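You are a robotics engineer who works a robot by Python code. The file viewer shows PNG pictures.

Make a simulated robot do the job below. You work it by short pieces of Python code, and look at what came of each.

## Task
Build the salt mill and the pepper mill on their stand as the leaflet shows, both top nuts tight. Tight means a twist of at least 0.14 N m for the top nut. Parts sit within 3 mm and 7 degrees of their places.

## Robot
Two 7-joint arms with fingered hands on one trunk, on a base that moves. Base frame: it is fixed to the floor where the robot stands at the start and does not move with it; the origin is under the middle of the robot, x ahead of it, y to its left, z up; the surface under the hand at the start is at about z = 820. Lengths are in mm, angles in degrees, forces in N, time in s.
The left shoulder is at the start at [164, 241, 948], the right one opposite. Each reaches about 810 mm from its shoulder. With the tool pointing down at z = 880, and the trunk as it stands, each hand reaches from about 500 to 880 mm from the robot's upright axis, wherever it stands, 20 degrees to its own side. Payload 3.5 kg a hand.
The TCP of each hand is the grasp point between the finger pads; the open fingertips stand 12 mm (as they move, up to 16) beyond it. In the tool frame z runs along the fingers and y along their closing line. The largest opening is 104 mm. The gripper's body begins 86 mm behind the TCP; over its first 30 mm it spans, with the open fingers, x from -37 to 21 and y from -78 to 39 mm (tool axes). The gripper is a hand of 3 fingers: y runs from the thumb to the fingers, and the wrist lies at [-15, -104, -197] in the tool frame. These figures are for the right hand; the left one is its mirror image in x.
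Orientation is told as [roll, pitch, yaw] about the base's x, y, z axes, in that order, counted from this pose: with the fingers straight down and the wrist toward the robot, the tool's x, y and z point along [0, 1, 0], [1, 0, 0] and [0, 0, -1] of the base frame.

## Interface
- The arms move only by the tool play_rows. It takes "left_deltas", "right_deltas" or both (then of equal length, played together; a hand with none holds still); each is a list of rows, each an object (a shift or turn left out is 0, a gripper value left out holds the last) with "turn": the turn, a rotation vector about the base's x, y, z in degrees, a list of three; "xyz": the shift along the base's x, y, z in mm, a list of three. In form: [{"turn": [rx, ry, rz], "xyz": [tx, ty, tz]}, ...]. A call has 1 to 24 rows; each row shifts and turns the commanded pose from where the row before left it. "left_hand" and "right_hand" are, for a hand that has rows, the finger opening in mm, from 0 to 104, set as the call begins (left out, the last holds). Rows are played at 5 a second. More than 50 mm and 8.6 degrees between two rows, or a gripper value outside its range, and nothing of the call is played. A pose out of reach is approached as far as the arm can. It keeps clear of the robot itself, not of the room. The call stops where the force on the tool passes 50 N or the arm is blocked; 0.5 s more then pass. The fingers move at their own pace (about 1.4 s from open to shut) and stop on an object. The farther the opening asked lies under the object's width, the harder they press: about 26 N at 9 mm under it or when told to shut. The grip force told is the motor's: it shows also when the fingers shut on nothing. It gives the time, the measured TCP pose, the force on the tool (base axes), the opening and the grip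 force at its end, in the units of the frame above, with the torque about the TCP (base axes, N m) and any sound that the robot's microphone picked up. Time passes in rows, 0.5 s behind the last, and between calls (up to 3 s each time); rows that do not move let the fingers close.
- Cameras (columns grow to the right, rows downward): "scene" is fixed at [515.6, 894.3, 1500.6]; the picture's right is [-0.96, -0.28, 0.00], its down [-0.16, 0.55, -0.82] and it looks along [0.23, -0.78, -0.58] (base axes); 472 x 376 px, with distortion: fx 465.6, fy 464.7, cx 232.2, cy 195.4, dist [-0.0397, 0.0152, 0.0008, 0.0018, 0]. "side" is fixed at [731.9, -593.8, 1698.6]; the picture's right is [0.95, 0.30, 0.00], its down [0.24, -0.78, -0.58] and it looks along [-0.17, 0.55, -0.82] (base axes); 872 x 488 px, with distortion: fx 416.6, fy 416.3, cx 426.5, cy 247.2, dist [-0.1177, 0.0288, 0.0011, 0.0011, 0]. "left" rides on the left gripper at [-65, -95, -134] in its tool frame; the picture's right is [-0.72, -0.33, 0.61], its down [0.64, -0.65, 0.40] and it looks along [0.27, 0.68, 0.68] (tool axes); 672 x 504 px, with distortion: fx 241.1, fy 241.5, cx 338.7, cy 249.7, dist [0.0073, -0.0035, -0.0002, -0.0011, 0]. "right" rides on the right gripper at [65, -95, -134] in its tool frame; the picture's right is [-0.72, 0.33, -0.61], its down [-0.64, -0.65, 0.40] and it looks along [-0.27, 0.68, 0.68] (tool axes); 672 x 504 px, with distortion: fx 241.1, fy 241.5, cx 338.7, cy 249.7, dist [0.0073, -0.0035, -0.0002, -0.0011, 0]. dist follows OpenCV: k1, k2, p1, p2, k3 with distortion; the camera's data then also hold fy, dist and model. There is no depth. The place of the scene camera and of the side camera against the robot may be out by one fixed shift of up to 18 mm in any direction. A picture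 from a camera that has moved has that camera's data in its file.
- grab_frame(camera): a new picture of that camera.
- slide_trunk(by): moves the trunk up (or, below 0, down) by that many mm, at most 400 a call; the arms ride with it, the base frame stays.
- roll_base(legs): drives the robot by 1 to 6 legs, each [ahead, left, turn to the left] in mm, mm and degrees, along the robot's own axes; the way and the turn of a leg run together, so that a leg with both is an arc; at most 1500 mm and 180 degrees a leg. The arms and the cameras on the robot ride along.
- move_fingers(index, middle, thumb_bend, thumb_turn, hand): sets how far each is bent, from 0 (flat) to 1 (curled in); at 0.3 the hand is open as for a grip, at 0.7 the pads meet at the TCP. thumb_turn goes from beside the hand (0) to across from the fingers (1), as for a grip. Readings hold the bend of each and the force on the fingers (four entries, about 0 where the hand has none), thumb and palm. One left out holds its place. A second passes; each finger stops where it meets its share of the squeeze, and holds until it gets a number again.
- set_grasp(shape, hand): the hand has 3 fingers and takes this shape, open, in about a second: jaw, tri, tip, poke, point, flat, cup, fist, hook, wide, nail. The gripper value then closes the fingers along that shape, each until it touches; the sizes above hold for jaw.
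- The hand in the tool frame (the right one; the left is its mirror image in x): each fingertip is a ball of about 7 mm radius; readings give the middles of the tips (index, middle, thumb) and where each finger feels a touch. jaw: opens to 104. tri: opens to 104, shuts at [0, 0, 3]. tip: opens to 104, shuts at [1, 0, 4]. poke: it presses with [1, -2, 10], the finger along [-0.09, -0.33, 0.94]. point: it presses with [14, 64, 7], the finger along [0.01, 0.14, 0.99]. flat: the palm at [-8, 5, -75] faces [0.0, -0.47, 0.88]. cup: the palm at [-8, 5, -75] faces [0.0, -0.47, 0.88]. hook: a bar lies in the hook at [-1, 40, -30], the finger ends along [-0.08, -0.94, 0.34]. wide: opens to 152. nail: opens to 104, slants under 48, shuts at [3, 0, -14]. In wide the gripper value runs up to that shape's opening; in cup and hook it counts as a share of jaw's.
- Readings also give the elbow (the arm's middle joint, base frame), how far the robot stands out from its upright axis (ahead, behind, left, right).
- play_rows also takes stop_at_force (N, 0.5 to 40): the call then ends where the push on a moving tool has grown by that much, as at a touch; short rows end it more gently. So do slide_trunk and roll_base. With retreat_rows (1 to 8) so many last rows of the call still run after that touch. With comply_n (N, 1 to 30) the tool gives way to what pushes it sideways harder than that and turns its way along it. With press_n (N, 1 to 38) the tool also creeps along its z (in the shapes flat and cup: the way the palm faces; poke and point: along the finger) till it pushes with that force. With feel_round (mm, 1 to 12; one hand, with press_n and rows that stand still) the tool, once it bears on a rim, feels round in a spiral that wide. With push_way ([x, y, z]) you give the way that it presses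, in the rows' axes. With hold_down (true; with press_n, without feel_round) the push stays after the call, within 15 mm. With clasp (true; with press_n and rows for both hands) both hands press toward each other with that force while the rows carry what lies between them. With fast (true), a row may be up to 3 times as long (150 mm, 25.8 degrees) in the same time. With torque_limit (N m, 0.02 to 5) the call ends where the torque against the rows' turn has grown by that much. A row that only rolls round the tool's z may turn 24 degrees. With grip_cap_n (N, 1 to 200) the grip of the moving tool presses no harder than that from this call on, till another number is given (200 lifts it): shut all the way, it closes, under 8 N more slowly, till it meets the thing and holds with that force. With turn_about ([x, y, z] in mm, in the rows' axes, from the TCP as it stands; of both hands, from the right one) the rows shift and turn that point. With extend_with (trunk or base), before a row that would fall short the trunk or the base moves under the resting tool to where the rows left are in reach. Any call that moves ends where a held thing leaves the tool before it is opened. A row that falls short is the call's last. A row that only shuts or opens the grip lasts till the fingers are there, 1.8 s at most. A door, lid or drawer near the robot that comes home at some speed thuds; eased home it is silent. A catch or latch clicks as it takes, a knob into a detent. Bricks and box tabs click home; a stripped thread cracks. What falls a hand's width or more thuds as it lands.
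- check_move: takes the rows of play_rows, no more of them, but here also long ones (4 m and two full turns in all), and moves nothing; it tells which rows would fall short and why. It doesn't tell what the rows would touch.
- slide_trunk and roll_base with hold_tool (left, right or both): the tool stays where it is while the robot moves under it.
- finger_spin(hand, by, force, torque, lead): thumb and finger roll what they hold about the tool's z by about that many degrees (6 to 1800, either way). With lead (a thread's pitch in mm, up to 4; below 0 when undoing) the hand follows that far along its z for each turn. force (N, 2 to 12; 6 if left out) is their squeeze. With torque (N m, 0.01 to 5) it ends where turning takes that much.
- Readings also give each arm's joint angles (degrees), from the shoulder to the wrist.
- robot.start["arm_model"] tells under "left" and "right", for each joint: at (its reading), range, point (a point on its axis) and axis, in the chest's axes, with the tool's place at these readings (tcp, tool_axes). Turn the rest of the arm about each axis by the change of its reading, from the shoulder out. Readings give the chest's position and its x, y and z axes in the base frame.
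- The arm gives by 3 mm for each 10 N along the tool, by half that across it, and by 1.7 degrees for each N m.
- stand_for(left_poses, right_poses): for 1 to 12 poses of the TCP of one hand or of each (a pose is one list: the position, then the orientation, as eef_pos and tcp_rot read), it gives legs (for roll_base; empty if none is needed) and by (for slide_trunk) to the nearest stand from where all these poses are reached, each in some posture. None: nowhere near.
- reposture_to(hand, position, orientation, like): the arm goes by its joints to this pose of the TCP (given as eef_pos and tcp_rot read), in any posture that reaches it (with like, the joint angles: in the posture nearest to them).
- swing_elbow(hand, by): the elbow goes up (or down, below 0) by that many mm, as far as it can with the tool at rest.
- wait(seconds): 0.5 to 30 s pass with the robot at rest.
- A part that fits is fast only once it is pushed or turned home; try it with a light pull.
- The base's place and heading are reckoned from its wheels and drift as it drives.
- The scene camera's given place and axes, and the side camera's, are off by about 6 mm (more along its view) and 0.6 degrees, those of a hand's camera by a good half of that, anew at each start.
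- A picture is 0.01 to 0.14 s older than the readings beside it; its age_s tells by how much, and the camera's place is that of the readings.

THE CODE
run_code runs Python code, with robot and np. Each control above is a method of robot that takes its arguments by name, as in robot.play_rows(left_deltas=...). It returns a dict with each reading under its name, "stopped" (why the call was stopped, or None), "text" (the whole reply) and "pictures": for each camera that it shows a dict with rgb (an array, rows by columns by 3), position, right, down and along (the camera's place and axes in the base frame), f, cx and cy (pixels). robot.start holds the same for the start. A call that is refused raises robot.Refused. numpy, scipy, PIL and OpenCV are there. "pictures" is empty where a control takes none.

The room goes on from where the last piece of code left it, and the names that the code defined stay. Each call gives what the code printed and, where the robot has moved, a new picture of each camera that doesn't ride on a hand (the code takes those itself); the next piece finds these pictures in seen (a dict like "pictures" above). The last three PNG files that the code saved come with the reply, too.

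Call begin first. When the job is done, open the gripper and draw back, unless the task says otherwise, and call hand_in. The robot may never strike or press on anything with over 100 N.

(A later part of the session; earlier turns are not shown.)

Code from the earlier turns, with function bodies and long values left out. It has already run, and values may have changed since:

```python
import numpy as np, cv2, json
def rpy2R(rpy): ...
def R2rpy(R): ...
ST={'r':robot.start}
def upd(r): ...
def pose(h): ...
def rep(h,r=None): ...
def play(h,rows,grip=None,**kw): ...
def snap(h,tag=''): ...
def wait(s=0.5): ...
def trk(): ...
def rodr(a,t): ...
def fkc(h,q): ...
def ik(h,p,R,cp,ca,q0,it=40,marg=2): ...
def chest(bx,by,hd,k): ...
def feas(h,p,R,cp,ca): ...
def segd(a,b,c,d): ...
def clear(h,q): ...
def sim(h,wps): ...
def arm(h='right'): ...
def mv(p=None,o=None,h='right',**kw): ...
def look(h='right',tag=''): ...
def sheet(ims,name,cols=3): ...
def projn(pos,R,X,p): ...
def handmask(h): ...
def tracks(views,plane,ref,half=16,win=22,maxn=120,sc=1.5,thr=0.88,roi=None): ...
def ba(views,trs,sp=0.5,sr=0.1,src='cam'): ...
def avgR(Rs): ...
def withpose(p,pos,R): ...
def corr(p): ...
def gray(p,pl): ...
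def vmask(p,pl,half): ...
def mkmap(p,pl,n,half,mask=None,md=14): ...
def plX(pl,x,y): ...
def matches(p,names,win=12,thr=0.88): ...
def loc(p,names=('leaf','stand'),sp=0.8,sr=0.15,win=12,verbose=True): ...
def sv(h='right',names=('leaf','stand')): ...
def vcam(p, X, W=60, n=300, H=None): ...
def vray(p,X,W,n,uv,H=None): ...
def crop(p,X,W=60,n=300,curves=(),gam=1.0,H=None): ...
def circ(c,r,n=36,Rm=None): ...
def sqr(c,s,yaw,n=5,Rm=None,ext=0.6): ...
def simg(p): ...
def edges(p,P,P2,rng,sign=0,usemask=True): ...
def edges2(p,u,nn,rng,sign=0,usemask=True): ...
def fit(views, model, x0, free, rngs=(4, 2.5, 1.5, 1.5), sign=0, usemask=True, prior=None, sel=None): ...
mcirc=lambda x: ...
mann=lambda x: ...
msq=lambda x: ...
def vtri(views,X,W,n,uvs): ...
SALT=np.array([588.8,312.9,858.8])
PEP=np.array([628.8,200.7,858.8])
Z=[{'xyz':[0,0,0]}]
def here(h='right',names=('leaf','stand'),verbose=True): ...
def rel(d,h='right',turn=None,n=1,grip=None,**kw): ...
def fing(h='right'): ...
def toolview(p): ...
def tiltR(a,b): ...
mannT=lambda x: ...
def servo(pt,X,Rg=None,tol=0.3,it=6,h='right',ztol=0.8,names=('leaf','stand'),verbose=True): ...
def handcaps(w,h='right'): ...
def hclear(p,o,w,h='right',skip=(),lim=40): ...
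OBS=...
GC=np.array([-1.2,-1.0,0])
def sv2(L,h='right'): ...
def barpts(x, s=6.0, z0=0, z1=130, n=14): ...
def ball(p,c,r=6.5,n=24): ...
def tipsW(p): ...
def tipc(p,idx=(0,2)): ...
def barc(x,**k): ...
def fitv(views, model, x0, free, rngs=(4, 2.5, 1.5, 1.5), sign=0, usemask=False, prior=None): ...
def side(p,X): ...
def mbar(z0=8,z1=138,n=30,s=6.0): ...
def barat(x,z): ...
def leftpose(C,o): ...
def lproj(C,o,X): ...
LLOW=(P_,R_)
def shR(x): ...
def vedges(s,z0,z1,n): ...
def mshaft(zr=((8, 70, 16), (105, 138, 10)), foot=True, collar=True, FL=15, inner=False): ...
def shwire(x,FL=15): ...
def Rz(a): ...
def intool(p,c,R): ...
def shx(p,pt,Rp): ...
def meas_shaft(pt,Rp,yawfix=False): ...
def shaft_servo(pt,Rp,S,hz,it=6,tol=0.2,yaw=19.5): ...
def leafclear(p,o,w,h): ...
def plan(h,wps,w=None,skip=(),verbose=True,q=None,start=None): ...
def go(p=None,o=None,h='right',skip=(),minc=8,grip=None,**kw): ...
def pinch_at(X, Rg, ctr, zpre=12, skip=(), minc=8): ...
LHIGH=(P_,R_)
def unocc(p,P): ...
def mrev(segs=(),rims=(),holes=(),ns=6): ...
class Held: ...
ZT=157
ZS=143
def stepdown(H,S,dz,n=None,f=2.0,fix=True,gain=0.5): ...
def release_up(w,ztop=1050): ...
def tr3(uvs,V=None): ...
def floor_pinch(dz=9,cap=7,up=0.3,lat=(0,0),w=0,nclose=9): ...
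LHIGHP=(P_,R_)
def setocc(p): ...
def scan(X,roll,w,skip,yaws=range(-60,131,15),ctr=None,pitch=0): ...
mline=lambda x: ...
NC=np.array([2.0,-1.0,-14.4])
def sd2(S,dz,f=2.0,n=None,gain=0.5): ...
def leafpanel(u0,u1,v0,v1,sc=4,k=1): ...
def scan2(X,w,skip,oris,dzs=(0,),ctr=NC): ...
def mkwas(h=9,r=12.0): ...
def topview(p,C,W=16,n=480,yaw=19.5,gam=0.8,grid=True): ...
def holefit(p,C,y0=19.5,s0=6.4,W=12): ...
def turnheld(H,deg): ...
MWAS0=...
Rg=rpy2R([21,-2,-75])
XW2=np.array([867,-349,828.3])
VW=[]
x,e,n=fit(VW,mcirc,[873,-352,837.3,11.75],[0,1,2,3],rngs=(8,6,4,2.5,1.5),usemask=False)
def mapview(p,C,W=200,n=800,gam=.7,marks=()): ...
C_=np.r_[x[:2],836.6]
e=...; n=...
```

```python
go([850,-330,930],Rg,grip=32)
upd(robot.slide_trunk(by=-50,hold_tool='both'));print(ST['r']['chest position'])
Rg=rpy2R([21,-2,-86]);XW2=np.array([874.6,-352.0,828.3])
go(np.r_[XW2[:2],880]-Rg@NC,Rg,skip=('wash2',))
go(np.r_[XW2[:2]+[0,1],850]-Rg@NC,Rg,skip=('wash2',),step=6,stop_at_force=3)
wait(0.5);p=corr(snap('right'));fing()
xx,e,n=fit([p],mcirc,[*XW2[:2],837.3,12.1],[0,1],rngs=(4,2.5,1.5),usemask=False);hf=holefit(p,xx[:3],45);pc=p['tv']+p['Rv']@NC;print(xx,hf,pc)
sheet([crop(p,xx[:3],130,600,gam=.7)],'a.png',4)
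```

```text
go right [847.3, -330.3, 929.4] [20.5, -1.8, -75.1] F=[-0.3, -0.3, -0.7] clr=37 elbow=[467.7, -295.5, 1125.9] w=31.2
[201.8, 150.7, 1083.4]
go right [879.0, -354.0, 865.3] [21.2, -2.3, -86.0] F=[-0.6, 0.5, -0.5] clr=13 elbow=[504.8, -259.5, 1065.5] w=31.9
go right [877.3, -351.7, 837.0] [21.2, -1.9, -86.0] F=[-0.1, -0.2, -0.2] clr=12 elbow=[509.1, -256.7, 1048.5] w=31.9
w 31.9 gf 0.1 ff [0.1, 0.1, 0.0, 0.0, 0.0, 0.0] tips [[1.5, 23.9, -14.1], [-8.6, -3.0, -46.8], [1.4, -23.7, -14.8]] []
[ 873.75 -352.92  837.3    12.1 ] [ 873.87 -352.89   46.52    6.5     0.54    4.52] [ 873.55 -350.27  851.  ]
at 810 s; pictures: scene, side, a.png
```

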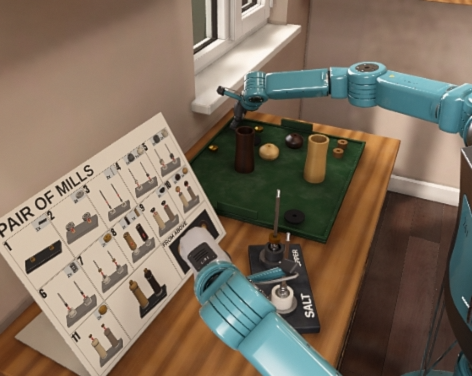

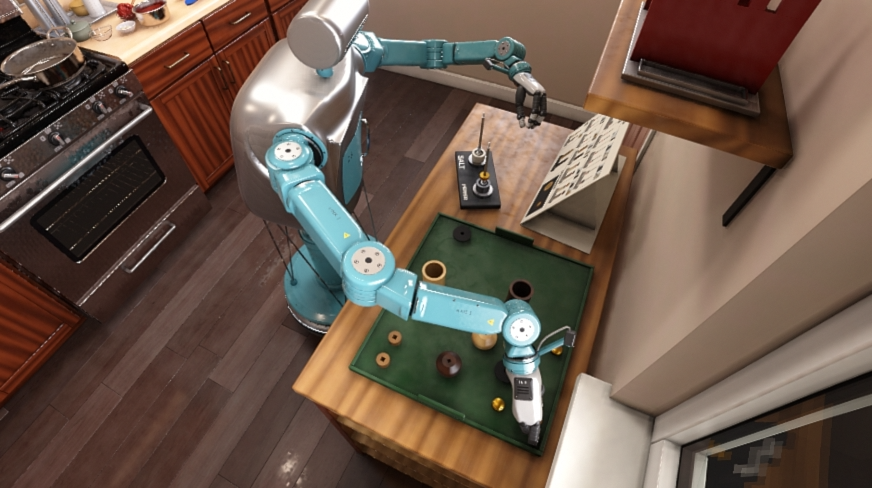

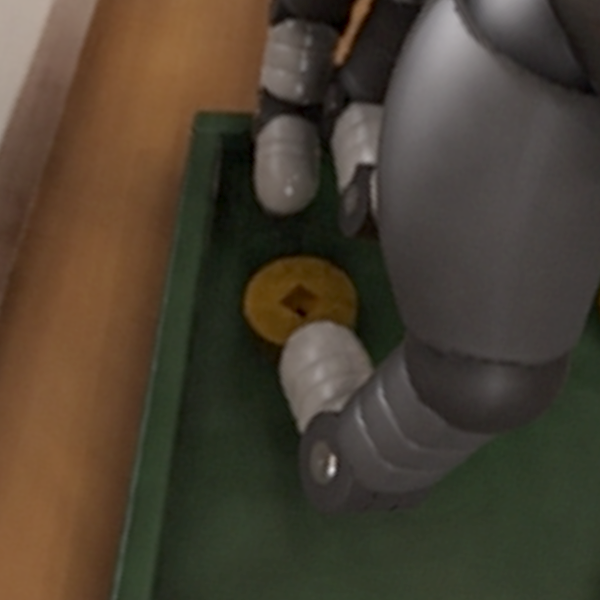

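```python
r=rel([0.2,-0.6,-10],n=5,stop_at_force=2.5);rep('right');fing()
assert not r['stopped']
p=corr(snap('right'));xx,e,n=fit([p],mcirc,xx,[0,1],rngs=(4,2.5,1.5),usemask=False);pc=p['tv']+p['Rv']@NC;print(xx,pc)
lat=np.clip((xx[:2]+[0,1.5]-pc[:2])*0.7,-1,1)
r=rel([lat[0],lat[1],-7],n=6,stop_at_force=2.5);rep('right');fing()
p=corr(snap('right'));print(p['tv']+p['Rv']@NC)
sheet([crop(p,xx[:3],130,600,gam=.7)],'a.png',4)
```

```text
t=811.4 right pos=[876.0, -352.6, 828.3] rot=[21.1, -1.9, -86.0] F=[0.7, 0.3, -0.5] T=[-0.01, -0.01, -0.01] w=31.9 gf=0.1 stop=None
w 31.9 gf 0.1 ff [0.0, 0.0, 0.0, 0.1, 0.0, 0.0] tips [[1.5, 23.9, -14.1], [-8.6, -3.0, -46.8], [1.4, -23.7, -14.8]] []
[ 873.6  -353.16  837.3    12.1 ] [ 873.56 -351.27  842.07]
t=813.1 right pos=[876.5, -352.2, 823.4] rot=[21.1, -1.8, -86.0] F=[0.2, 0.2, -0.1] T=[0.03, -0.01, -0.01] w=31.7 gf=0.0 stop=stopped in row 6 (right hand): the force on the tool changed by as much as was asked; the commanded pose now lies on the row's line, as far along as the tool got
w 31.7 gf 0.0 ff [0.0, 0.0, 0.1, 0.0, 0.6, 0.0] tips [[1.5, 23.9, -14.1], [-8.6, -3.0, -46.8], [1.4, -23.7, -14.8]] ['right_touch: [-, -, [-2.6, -26.3, -7.1]]']
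[ 873.16 -350.91  837.92]
at 813 s; pictures: scene, side, a.png
```

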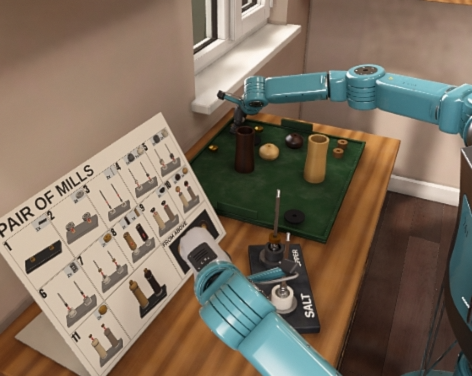

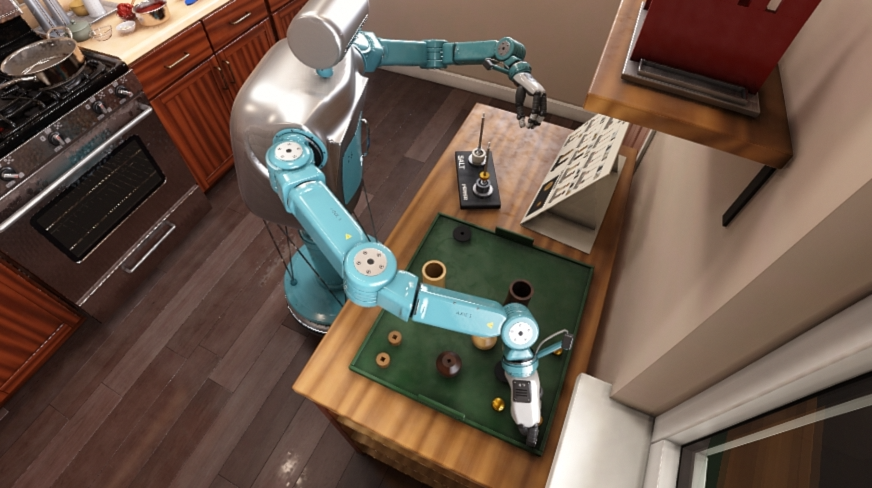

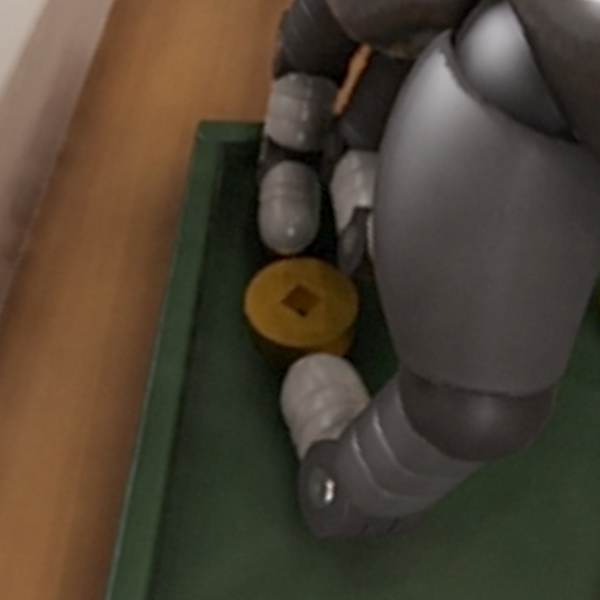

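```python
play('right',Z*9,0,grip_cap_n=6);fing()
wait(0.5);pa=corr(snap('right'))
rel([0,0,15],n=5);fing();wait(0.5);pb=corr(snap('right'))
xa,e,n=fit([pa],mcirc,xx,[0,1],rngs=(4,2.5,1.5),usemask=False);hf=holefit(pa,xa[:3],45);print(xa,hf,R2rpy(pa['Rv']))
sheet([crop(pa,xx[:3],70,500,gam=.7),crop(pb,xx[:3]+[0,0,15],70,500,gam=.7)],'a.png',4)
```

```text
w 18.4 gf 3.0 ff [4.5, 0.1, 0.1, 0.1, 4.3, 0.0] tips [[2.4, 16.2, -13.7], [-8.7, -3.3, -54.5], [2.5, -18.4, -15.6]] ['right_touch: [[2.2, 11.1, -13.3], -, [3.1, -12.3, -13.6]]']
w 18.3 gf 3.1 ff [4.2, 0.1, 0.0, 0.0, 4.2, 0.0] tips [[2.4, 16.2, -13.7], [-8.7, -3.3, -54.5], [2.5, -18.4, -15.6]] ['right_touch: [[1.6, 10.8, -12.2], -, [3.4, -12.4, -13.5]]']
[ 873.84 -352.36  837.3    12.1 ] [ 873.99 -352.43   46.01    6.66    0.59    3.42] [ 21.11  -1.89 -86.  ]
at 818 s; pictures: scene, side, a.png
```

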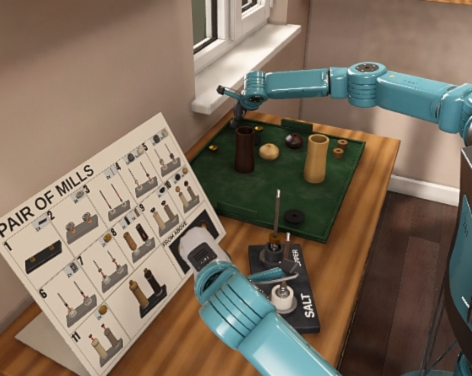

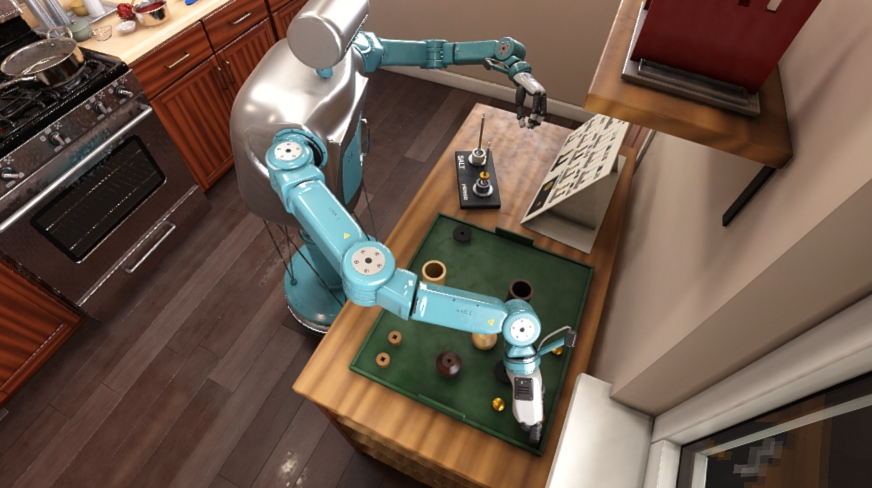

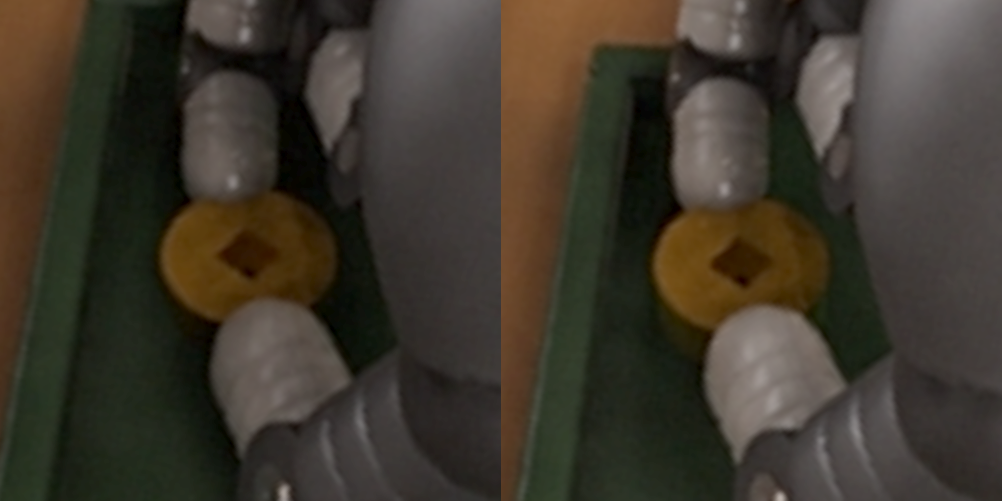

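```python
play('right',Z*4,0,grip_cap_n=7);fing()
OBS.pop('wash2',None)
H=Held(MWAS0,pa,np.r_[xa[:2],828.3,0,0,46.3],sq=False);print(H.pt)
rel([0,0,25],n=3)
go([850,-320,940],Rg)
go([800,-250,1020],[21,-2,-70]);fing()
go([700,-20,1060],[21,-2,-35])
upd(robot.slide_trunk(by=70,hold_tool='both'));print(ST['r']['chest position'])
Rq=rpy2R([21,-2,-22.8])
go([630,180,1075],Rq);fing()
print(plan('right',[(SALT+[0,0,ZT+14]-Rq@H.pt,Rq)]))
```

```text
w 18.3 gf 3.1 ff [4.3, 0.0, 0.1, 0.0, 4.2, 0.0] tips [[2.4, 16.2, -13.7], [-8.7, -3.3, -54.5], [2.5, -18.4, -15.6]] ['right_touch: [[2.6, 10.5, -13.1], -, [3.2, -11.5, -13.4]]']
[-0.98  0.21 -5.22]
go right [849.7, -318.8, 940.6] [20.9, -2.1, -85.9] F=[0.9, -0.7, -0.3] clr=20 elbow=[487.4, -285.9, 1092.1] w=17.9
go right [799.5, -248.7, 1021.4] [20.9, -2.3, -69.9] F=[1.0, -0.9, -1.2] clr=59 elbow=[453.2, -314.5, 1111.7] w=17.9
w 17.9 gf 2.9 ff [7.2, 0.0, 0.0, 0.0, 7.2, 0.0] tips [[2.4, 16.2, -13.7], [-9.4, -2.4, -59.6], [2.9, -18.3, -14.8]] ['right_touch: [[0.3, 10.7, -11.5], -, [2.7, -13.5, -11.4]]']
go right [700.8, -21.0, 1056.5] [21.1, -1.6, -35.2] F=[-0.7, 0.4, 0.0] clr=76 elbow=[484.9, -280.5, 1139.4] w=18.0
[176.5, 146.8, 1152.8]
go right [627.7, 180.0, 1076.2] [20.9, -2.2, -22.7] F=[0.1, -0.2, 0.3] clr=45 elbow=[527.1, -131.1, 1220.7] w=17.9
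w 17.9 gf 5.7 ff [6.7, 0.0, 0.0, 0.0, 6.7, 0.1] tips [[2.3, 16.1, -13.2], [-9.0, -2.5, -56.5], [2.3, -18.2, -14.8]] ['right_touch: [[1.8, 11.8, -12.5], -, [2.3, -12.1, -12.7]]']
 plan [ 590.  315. 1025.] err 0 q [ 108.   -3.  -89.   96.   56. -102.  134.] {'pep': (26, 2), 'salt': (2, 4)}
(2, 0)
at 827 s; pictures: scene, side
```

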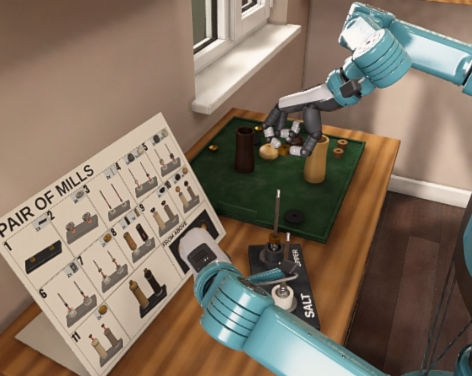

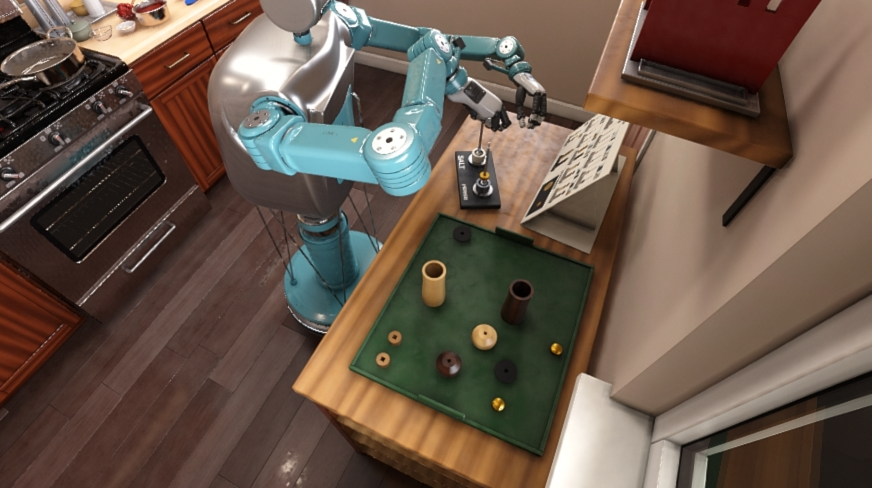

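```python
P1=SALT+[0,0,ZT+12]-Rq@H.pt;p0_=pose('right')[0]
print(robot.check_move(right_deltas=[{'xyz':(P1-p0_).tolist()},{'xyz':[0,0,-135]}])['text'][:500])
go(P1+[0,0,25],Rq);go(P1,Rq,minc=-5)
H.meas(rngs=(6,4,2.5,1.5,1.5));print(H.x,H.e,H.n);H.show(W=40,dz=4)
print(holefit(H.p,H.x[:3]+[0,0,9]),holefit(H.pl,H.x[:3]+[0,0,9]))
```

```text
every row is in reach
right fingertips at the last pose, as now bent (base frame): [[605.0, 307.0, 903.0], [575.0, 290.0, 939.0], [573.0, 318.0, 903.0]]
go right [590.1, 314.5, 1048.7] [20.8, -2.1, -22.8] F=[-0.1, 0.3, -1.2] clr=18 elbow=[513.3, 5.4, 1222.0] w=17.9
go right [590.7, 316.7, 1022.5] [21.3, -1.8, -22.7] F=[-0.3, 0.1, -0.5] clr=2 elbow=[519.6, 8.1, 1206.2] w=17.9
[ 588.29  313.65 1028.81    1.84   -2.35  109.57] 0.19 52
[588.7  313.76   2.25   5.99   1.07   9.35] [588.41 313.41  15.28   6.5    0.93   2.71]
at 830 s; pictures: scene, side, a.png
```

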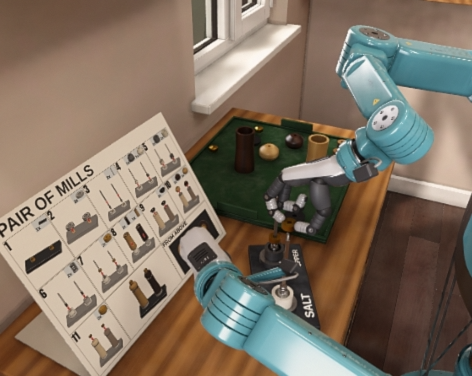

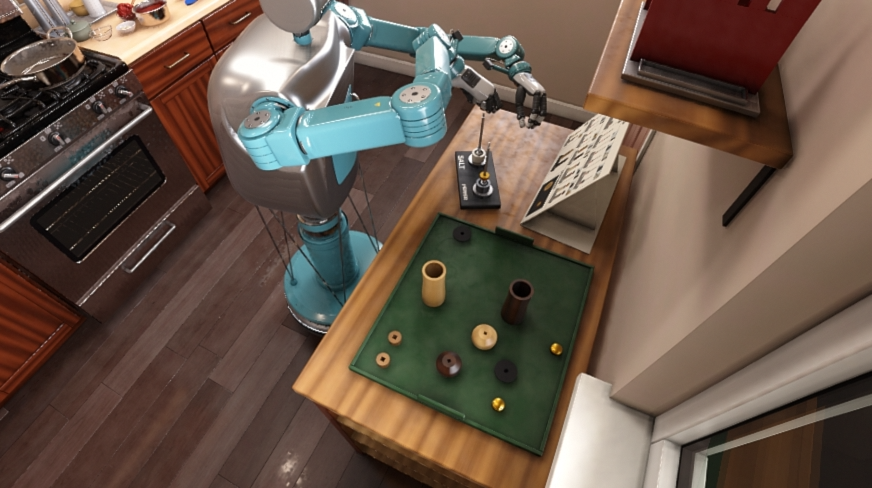

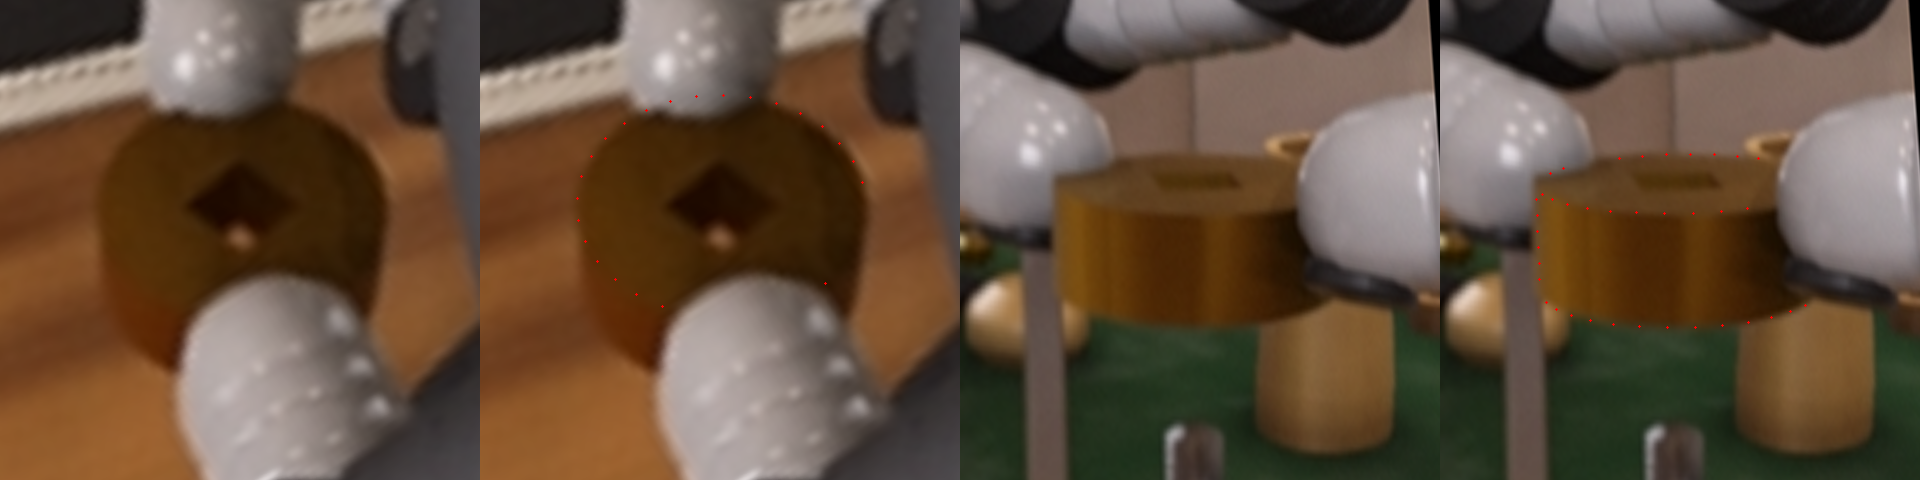

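```python
H.servo(SALT+[0,0,ZT+2.5],it=4,tol=0.4,atol=1.8)
T=H.x[:3]+[0,0,9]
print(holefit(H.p,T),holefit(H.pl,T));rep('right')
sheet([topview(H.p,T,gam=.6),topview(H.pl,T,gam=.6),crop(H.pl,SALT+[0,0,ZT],40,480)],'a.png',4)
```

```text
0 [ 588.32  313.83 1029.03    0.83   -2.6   109.56] 0.17 52 err [  0.48  -0.93 -10.73] rot [-1.49 -0.48 -0.  ]
  1 [ 589.75  312.54 1018.55   -1.15    2.03  109.53] 0.21 57 err [-0.95  0.36 -0.25] rot [ 1.17  0.66 -0.  ]
  2 [ 588.55  313.4  1018.53   -0.78    2.06  109.53] 0.21 59 err [ 0.25 -0.5  -0.23] rot [ 1.18  0.44 -0.  ]
  3 [ 588.6   313.42 1018.58   -1.88    1.58  109.52] 0.21 58 err [ 0.2  -0.52 -0.28] rot [ 0.9   1.07 -0.  ]
  4 [ 589.17  312.43 1018.44   -0.08    0.23  109.54] 0.21 55 err [-0.37  0.47 -0.14] rot [ 0.13  0.04 -0.  ]
[589.47 312.25  15.8    6.01   0.79   8.15] [589.22 312.33  16.25   6.48   0.84   2.63]
t=834.6 right pos=[591.2, 314.8, 1011.9] rot=[20.6, -1.7, -22.7] F=[0.1, 0.3, 0.9] T=[0.0, 0.02, -0.02] w=18.1 gf=4.1 stop=None
at 835 s; pictures: scene, side, a.png
```

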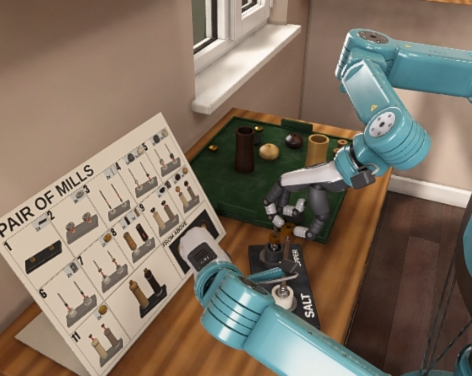

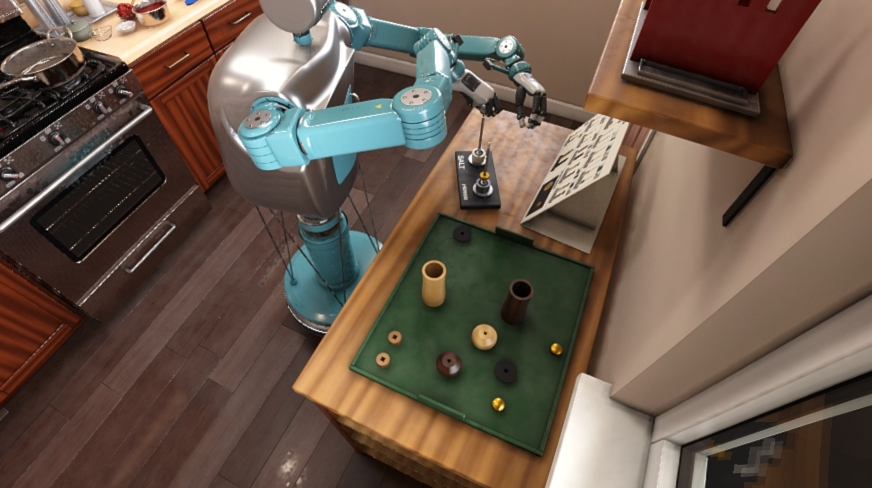

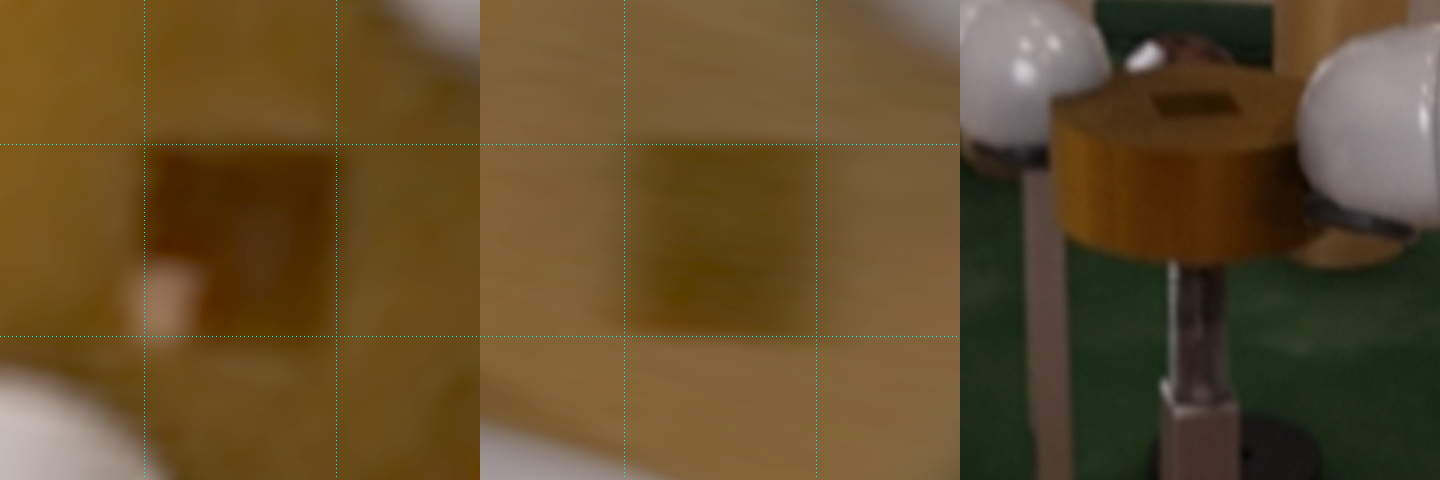

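```python
turnheld(H,2.8);H.meas();T=H.x[:3]+[0,0,9];print(H.x[:3]-SALT,holefit(H.pl,T))
if np.linalg.norm(H.x[:2]-SALT[:2])>0.55: H.servo(SALT+[0,0,ZT+2.5],it=2,tol=0.45,atol=3)
ims=[]
for dz in (5,5,4,3,4,6):
    ok=stepdown(H,SALT,dz,gain=0.5)
    ims.append(crop(H.pl,SALT+[0,0,ZS+6],50,380))
    if not ok:break
sheet(ims,'a.png',3)
```

```text
[  0.31  -0.85 160.39] [589.38 312.13  17.77   6.35   0.94   3.28]
  0 [ 589.14  312.   1019.12    1.08    0.3   112.04] 0.15 58 err [-0.34  0.9  -0.82] rot [ 0.17 -0.62  0.  ]
  1 [ 588.95  313.15 1019.01    0.8    -0.12  112.02] 0.19 57 err [-0.15 -0.25 -0.71] rot [-0.07 -0.46 -0.  ]
z 155.5 xy err [-0.48  0.33] lean/yaw [ -1.57   0.55 112.05] slip [ 0.18 -0.38 -0.09] F [-0.3, 0.6, -0.1] gf 4.2 
z 150.2 xy err [-0.29  0.48] lean/yaw [ -2.05   0.17 112.05] slip [ 0.08 -0.02  0.04] F [0.2, 0.6, -1.1] gf 3.6 
z 145.9 xy err [0.28 0.56] lean/yaw [ -2.85   0.43 112.05] slip [ 0.08 -0.03  0.01] F [0.0, -0.2, -0.2] gf 4.1 
z 142.9 xy err [-0.26  0.14] lean/yaw [ -0.68   0.7  112.05] slip [-0.41  0.12  0.01] F [-0.1, -0.7, -0.2] gf 4.2 
z 138.8 xy err [-0.11  0.28] lean/yaw [ -2.16   0.49 112.04] slip [ 0.08 -0.03 -0.2 ] F [0.2, -0.3, -0.5] gf 4.8 
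z 133.4 xy err [-0.26  0.23] lean/yaw [ -1.12  -0.51 112.04] slip [-0.1   0.05 -0.05] F [-0.3, -0.8, -0.7] gf 3.8
at 845 s; pictures: scene, side, a.png
```

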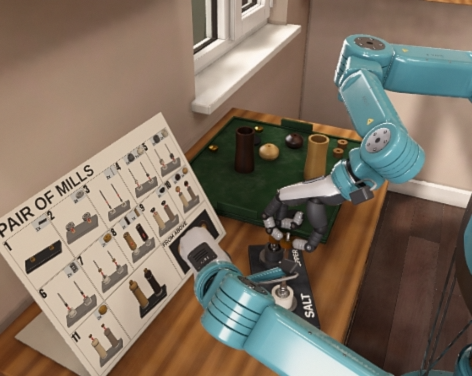

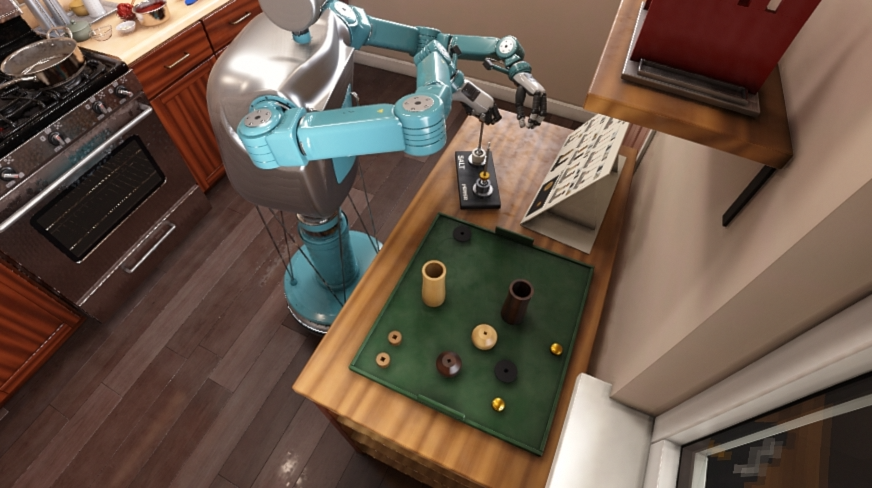

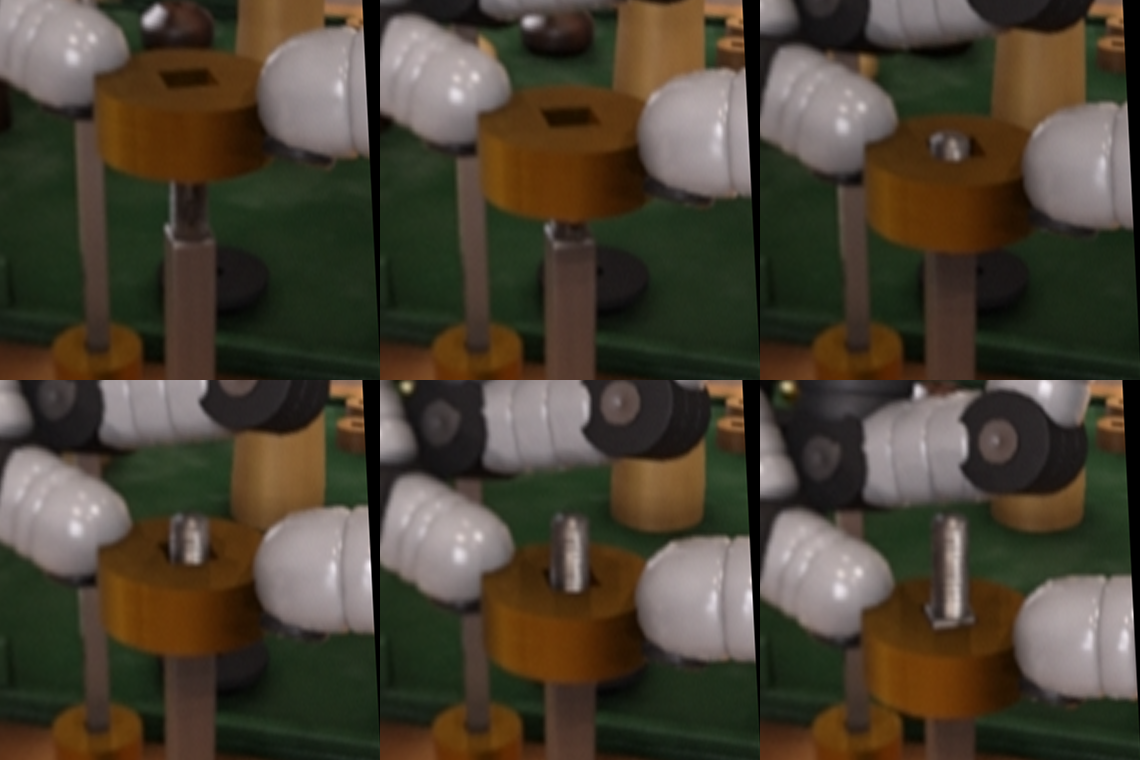

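```python
ims=[]
print('cams',H.p['position'],H.pl['position'])
for dz in (14,20,20,20,14,6,2):
    ok=stepdown(H,SALT,dz,n=max(3,int(dz//4)),f=2.5,gain=0.3)
    ims.append(crop(H.pl,H.x[:3]+[0,0,0],70,380,gam=.8))
    if not ok or H.x[2]-SALT[2]<39:break
fing();print('cams',H.p['position'],H.pl['position'])
sheet(ims,'a.png',4)
```

```text
cams [ 497.04  362.71 1134.44] [ 572.09  439.51 1068.01]
z 119.0 xy err [0.06 0.09] lean/yaw [ -1.27  -0.34 112.06] slip [0.07 0.07 0.34] F [0.6, 0.5, -0.9] gf 4.1 
z 99.4 xy err [-0.33  0.14] lean/yaw [ -3.75  -1.3  112.04] slip [ 0.35 -0.11 -0.44] F [0.5, 0.6, -0.2] gf 3.4 
z 79.3 xy err [-0.16  0.2 ] lean/yaw [ -3.98  -1.07 112.06] slip [ 0.31  0.09 -0.55] F [0.1, -0.4, -0.7] gf 4.0 
z 58.7 xy err [-0.93  0.24] lean/yaw [ -4.69   0.52 112.06] slip [-0.16  0.01  0.33] F [-0.2, 0.7, -0.2] gf 3.9 
z 45.6 xy err [-0.3  -0.54] lean/yaw [ -3.82   5.7  112.05] slip [ 0.07 -0.23 -0.61] F [-0.1, -0.4, 0.8] gf 3.6 
z 39.0 xy err [0.   0.73] lean/yaw [ -3.97   6.18 112.06] slip [ 0.06 -0.11  0.04] F [0.4, 0.8, -0.2] gf 4.1 
z 37.9 xy err [-0.06  0.08] lean/yaw [ -3.65   4.6  112.07] slip [-0.09  0.3   0.69] F [-0.7, -0.3, 2.4] gf 3.5 
w 18.1 gf 4.4 ff [5.6, 0.0, 0.0, 0.0, 5.6, 0.0] tips [[2.3, 16.1, -13.2], [-9.2, -3.3, -55.3], [2.8, -17.9, -15.3]] ['right_touch: [[1.5, 10.6, -12.1], -, [3.4, -12.4, -12.4]]']
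cams [ 496.03  362.67 1039.04] [ 571.97  440.13 1067.5 ]
at 857 s; pictures: scene, side, a.png
```

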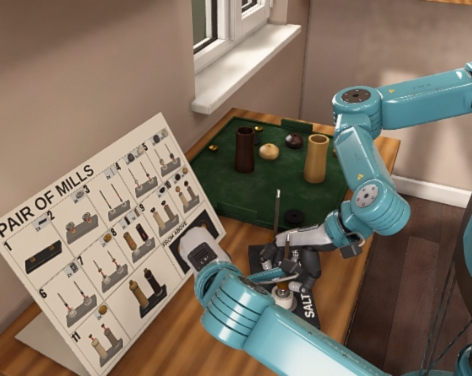

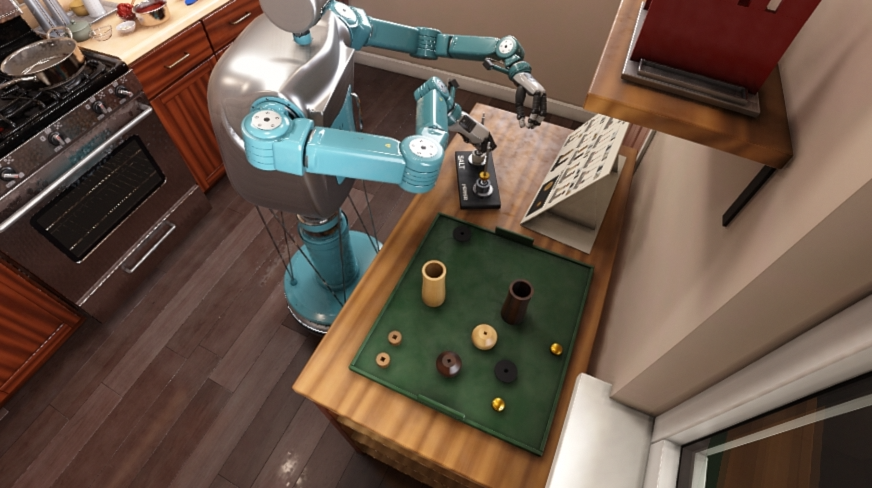

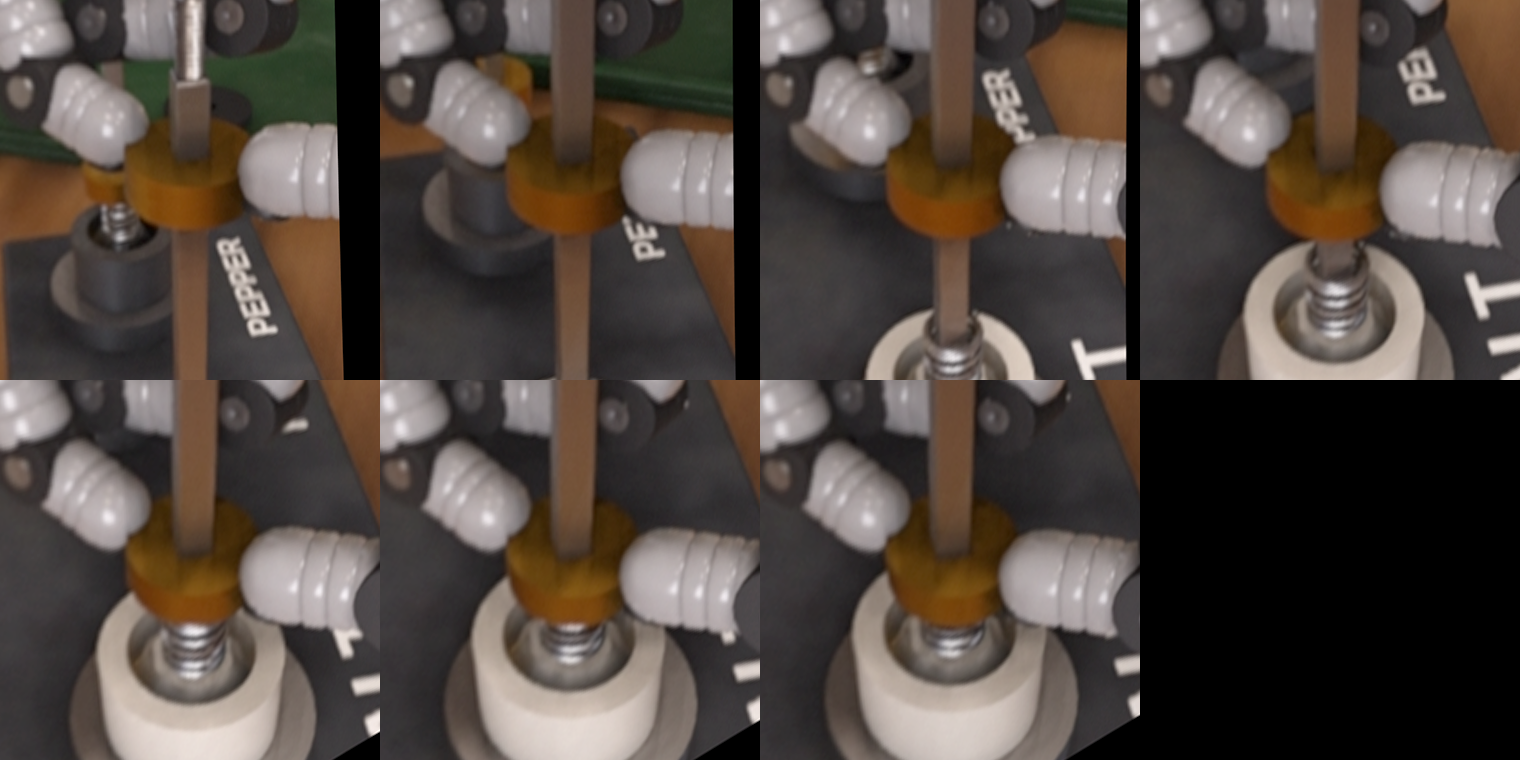

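```python
release_up(36,1050)
go([630,150,1060],[21,-2,-10])
go(*LLOW,h='left')
q=here('left');pR=here(verbose=False);setocc(pR)
x,e,n=fitv([q],MWAS0,np.r_[SALT+[0,0,38],0,0,0],[2],rngs=(4,2.5,1.5));print(x[:3]-SALT,e,n)
sheet([crop(q,SALT+[0,0,25],70,600,gam=.7),crop(q,SALT+[0,0,25],70,600,[circ(SALT+[0,0,z],r) for z,r in((20,19),(x[2]-SALT[2],11.75),(x[2]-SALT[2]+9,11.75),(-3.8,27))],gam=.7),crop(q,PEP+[0,0,25],70,600,gam=.7)],'a.png',3)
```

```text
w 35.0 gf 0.0 ff [0.1, 0.0, 0.0, 0.1, 0.0, 0.1] tips [[2.6, 24.5, -12.2], [-9.0, -4.2, -48.5], [2.1, -25.6, -14.9]] []
t=861.9 right pos=[588.4, 313.0, 1048.9] rot=[20.5, -1.6, -20.2] F=[0.0, -0.7, 0.2] T=[0.0, 0.01, 0.0] w=35.0 gf=0.0 stop=None
go right [630.2, 146.9, 1062.0] [21.2, -2.1, -10.1] F=[-0.1, -0.4, -0.7] clr=22 elbow=[515.3, -195.4, 1207.7] w=35.0
go left [682.0, 387.4, 869.6] [-30.3, -25.1, -25.1] F=[0.2, 0.4, -0.3] clr=95 elbow=[300.6, 585.0, 976.2] w=10.3
loc {'leaf': (81, 0.1), 'stand': (9, 0.17)} tcp [681.28 384.96 870.39] rpy [-30.16 -24.83 -25.11] d [-0.37 -2.07  0.83]
[ 0.    0.   38.52] 0.43 45
at 865 s; pictures: scene, side, a.png
```

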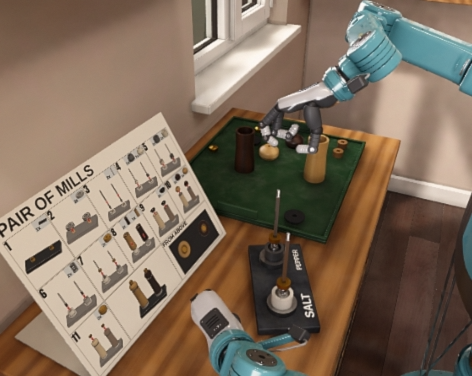

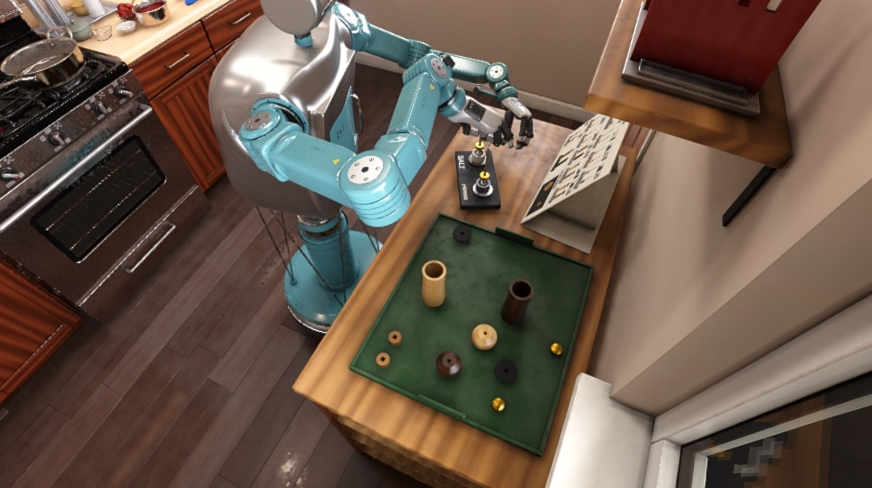

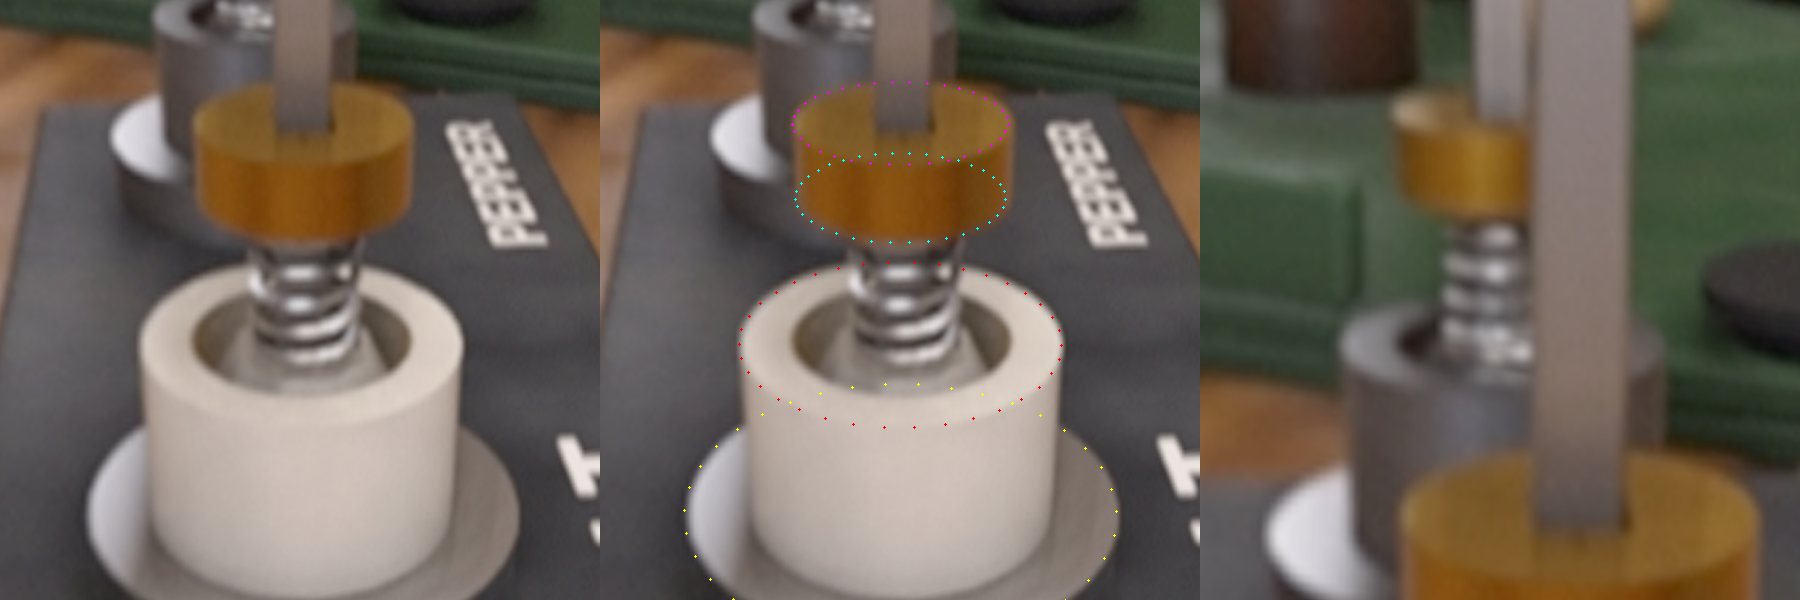

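```python
go(*LHIGH,h='left')
print(GC, ST['r']['chest position'])
def scan3(X,oris,ctr,dzs=(0,)):
    r=ST['r'];ca=np.array(r['chest axes']).T
    for dz in dzs:
        cp=np.array(r['chest position'])+[0,0,dz]
        for o in oris:
            R=rpy2R(o);P=np.array(X)-R@ctr;q,e=ik('right',P,R,cp,ca,r['right_joint angles'],60);print(dz,o,'ik',round(e),np.round(q).astype(int))
for nm,X_ in (('bodyL',[598,-147,928]),('bodyD',[782,-136,928]),('salt hi',[*SALT[:2],1130]),('salt lo',[*SALT[:2],950]),('pep hi',[*PEP[:2],1130]),('pep lo',[*PEP[:2],950])):
    print(nm);scan3(X_,[[0,0,y] for y in (-20,0,20,40)],GC,dzs=(0,))
```

```text
go left [698.1, 361.7, 969.1] [-29.7, -25.0, -27.9] F=[-0.3, 0.1, -0.6] clr=94 elbow=[336.2, 590.6, 1022.0] w=10.3
[-1.2 -1.   0. ] [174.3, 146.8, 1153.9]
bodyL
0 [0, 0, -20] ik 0 [ 103   82 -100  138   49  -84   89]
0 [0, 0, 0] ik 0 [102  89 -98 136  53 -67  65]
0 [0, 0, 20] ik 0 [101  93 -97 131  66 -54  36]
0 [0, 0, 40] ik 0 [101  94 -96 124  87 -49   1]
bodyD
0 [0, 0, -20] ik 0 [102  57 -98  92  56 -70  73]
0 [0, 0, 0] ik 0 [102  61 -97  91  64 -57  49]
0 [0, 0, 20] ik 0 [101  63 -97  86  81 -49  17]
0 [0, 0, 40] ik 0 [ 99  61 -93  76 102 -50 -20]
salt hi
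0 [0, 0, -20] ik 0 [ 126  -15  -86   64   78 -109  103]
0 [0, 0, 0] ik 0 [ 125   -7  -85   76   76 -100   90]
0 [0, 0, 20] ik 0 [124   0 -83  84  77 -89  74]
0 [0, 0, 40] ik 0 [121   5 -82  86  81 -79  54]
salt lo
0 [0, 0, -20] ik 0 [ 106  -13  -97   77   65 -101  117]
0 [0, 0, 0] ik 0 [106  -6 -97  87  61 -91 104]
0 [0, 0, 20] ik 0 [106   1 -97  94  58 -80  88]
0 [0, 0, 40] ik 0 [106   7 -97  97  61 -66  68]
pep hi
0 [0, 0, -20] ik 0 [ 125    8  -87   87   78 -109  103]
0 [0, 0, 0] ik 0 [124  15 -86  95  77 -98  87]
0 [0, 0, 20] ik 0 [122  21 -84  99  79 -87  68]
0 [0, 0, 40] ik 0 [120  25 -82  98  84 -78  46]
pep lo
0 [0, 0, -20] ik 0 [ 106    9  -97   98   62 -100  117]
0 [0, 0, 0] ik 0 [106  16 -98 105  58 -89 101]
0 [0, 0, 20] ik 0 [106  23 -97 109  57 -76  82]
0 [0, 0, 40] ik 0 [105  28 -97 109  62 -62  59]
at 866 s; pictures: scene, side
```

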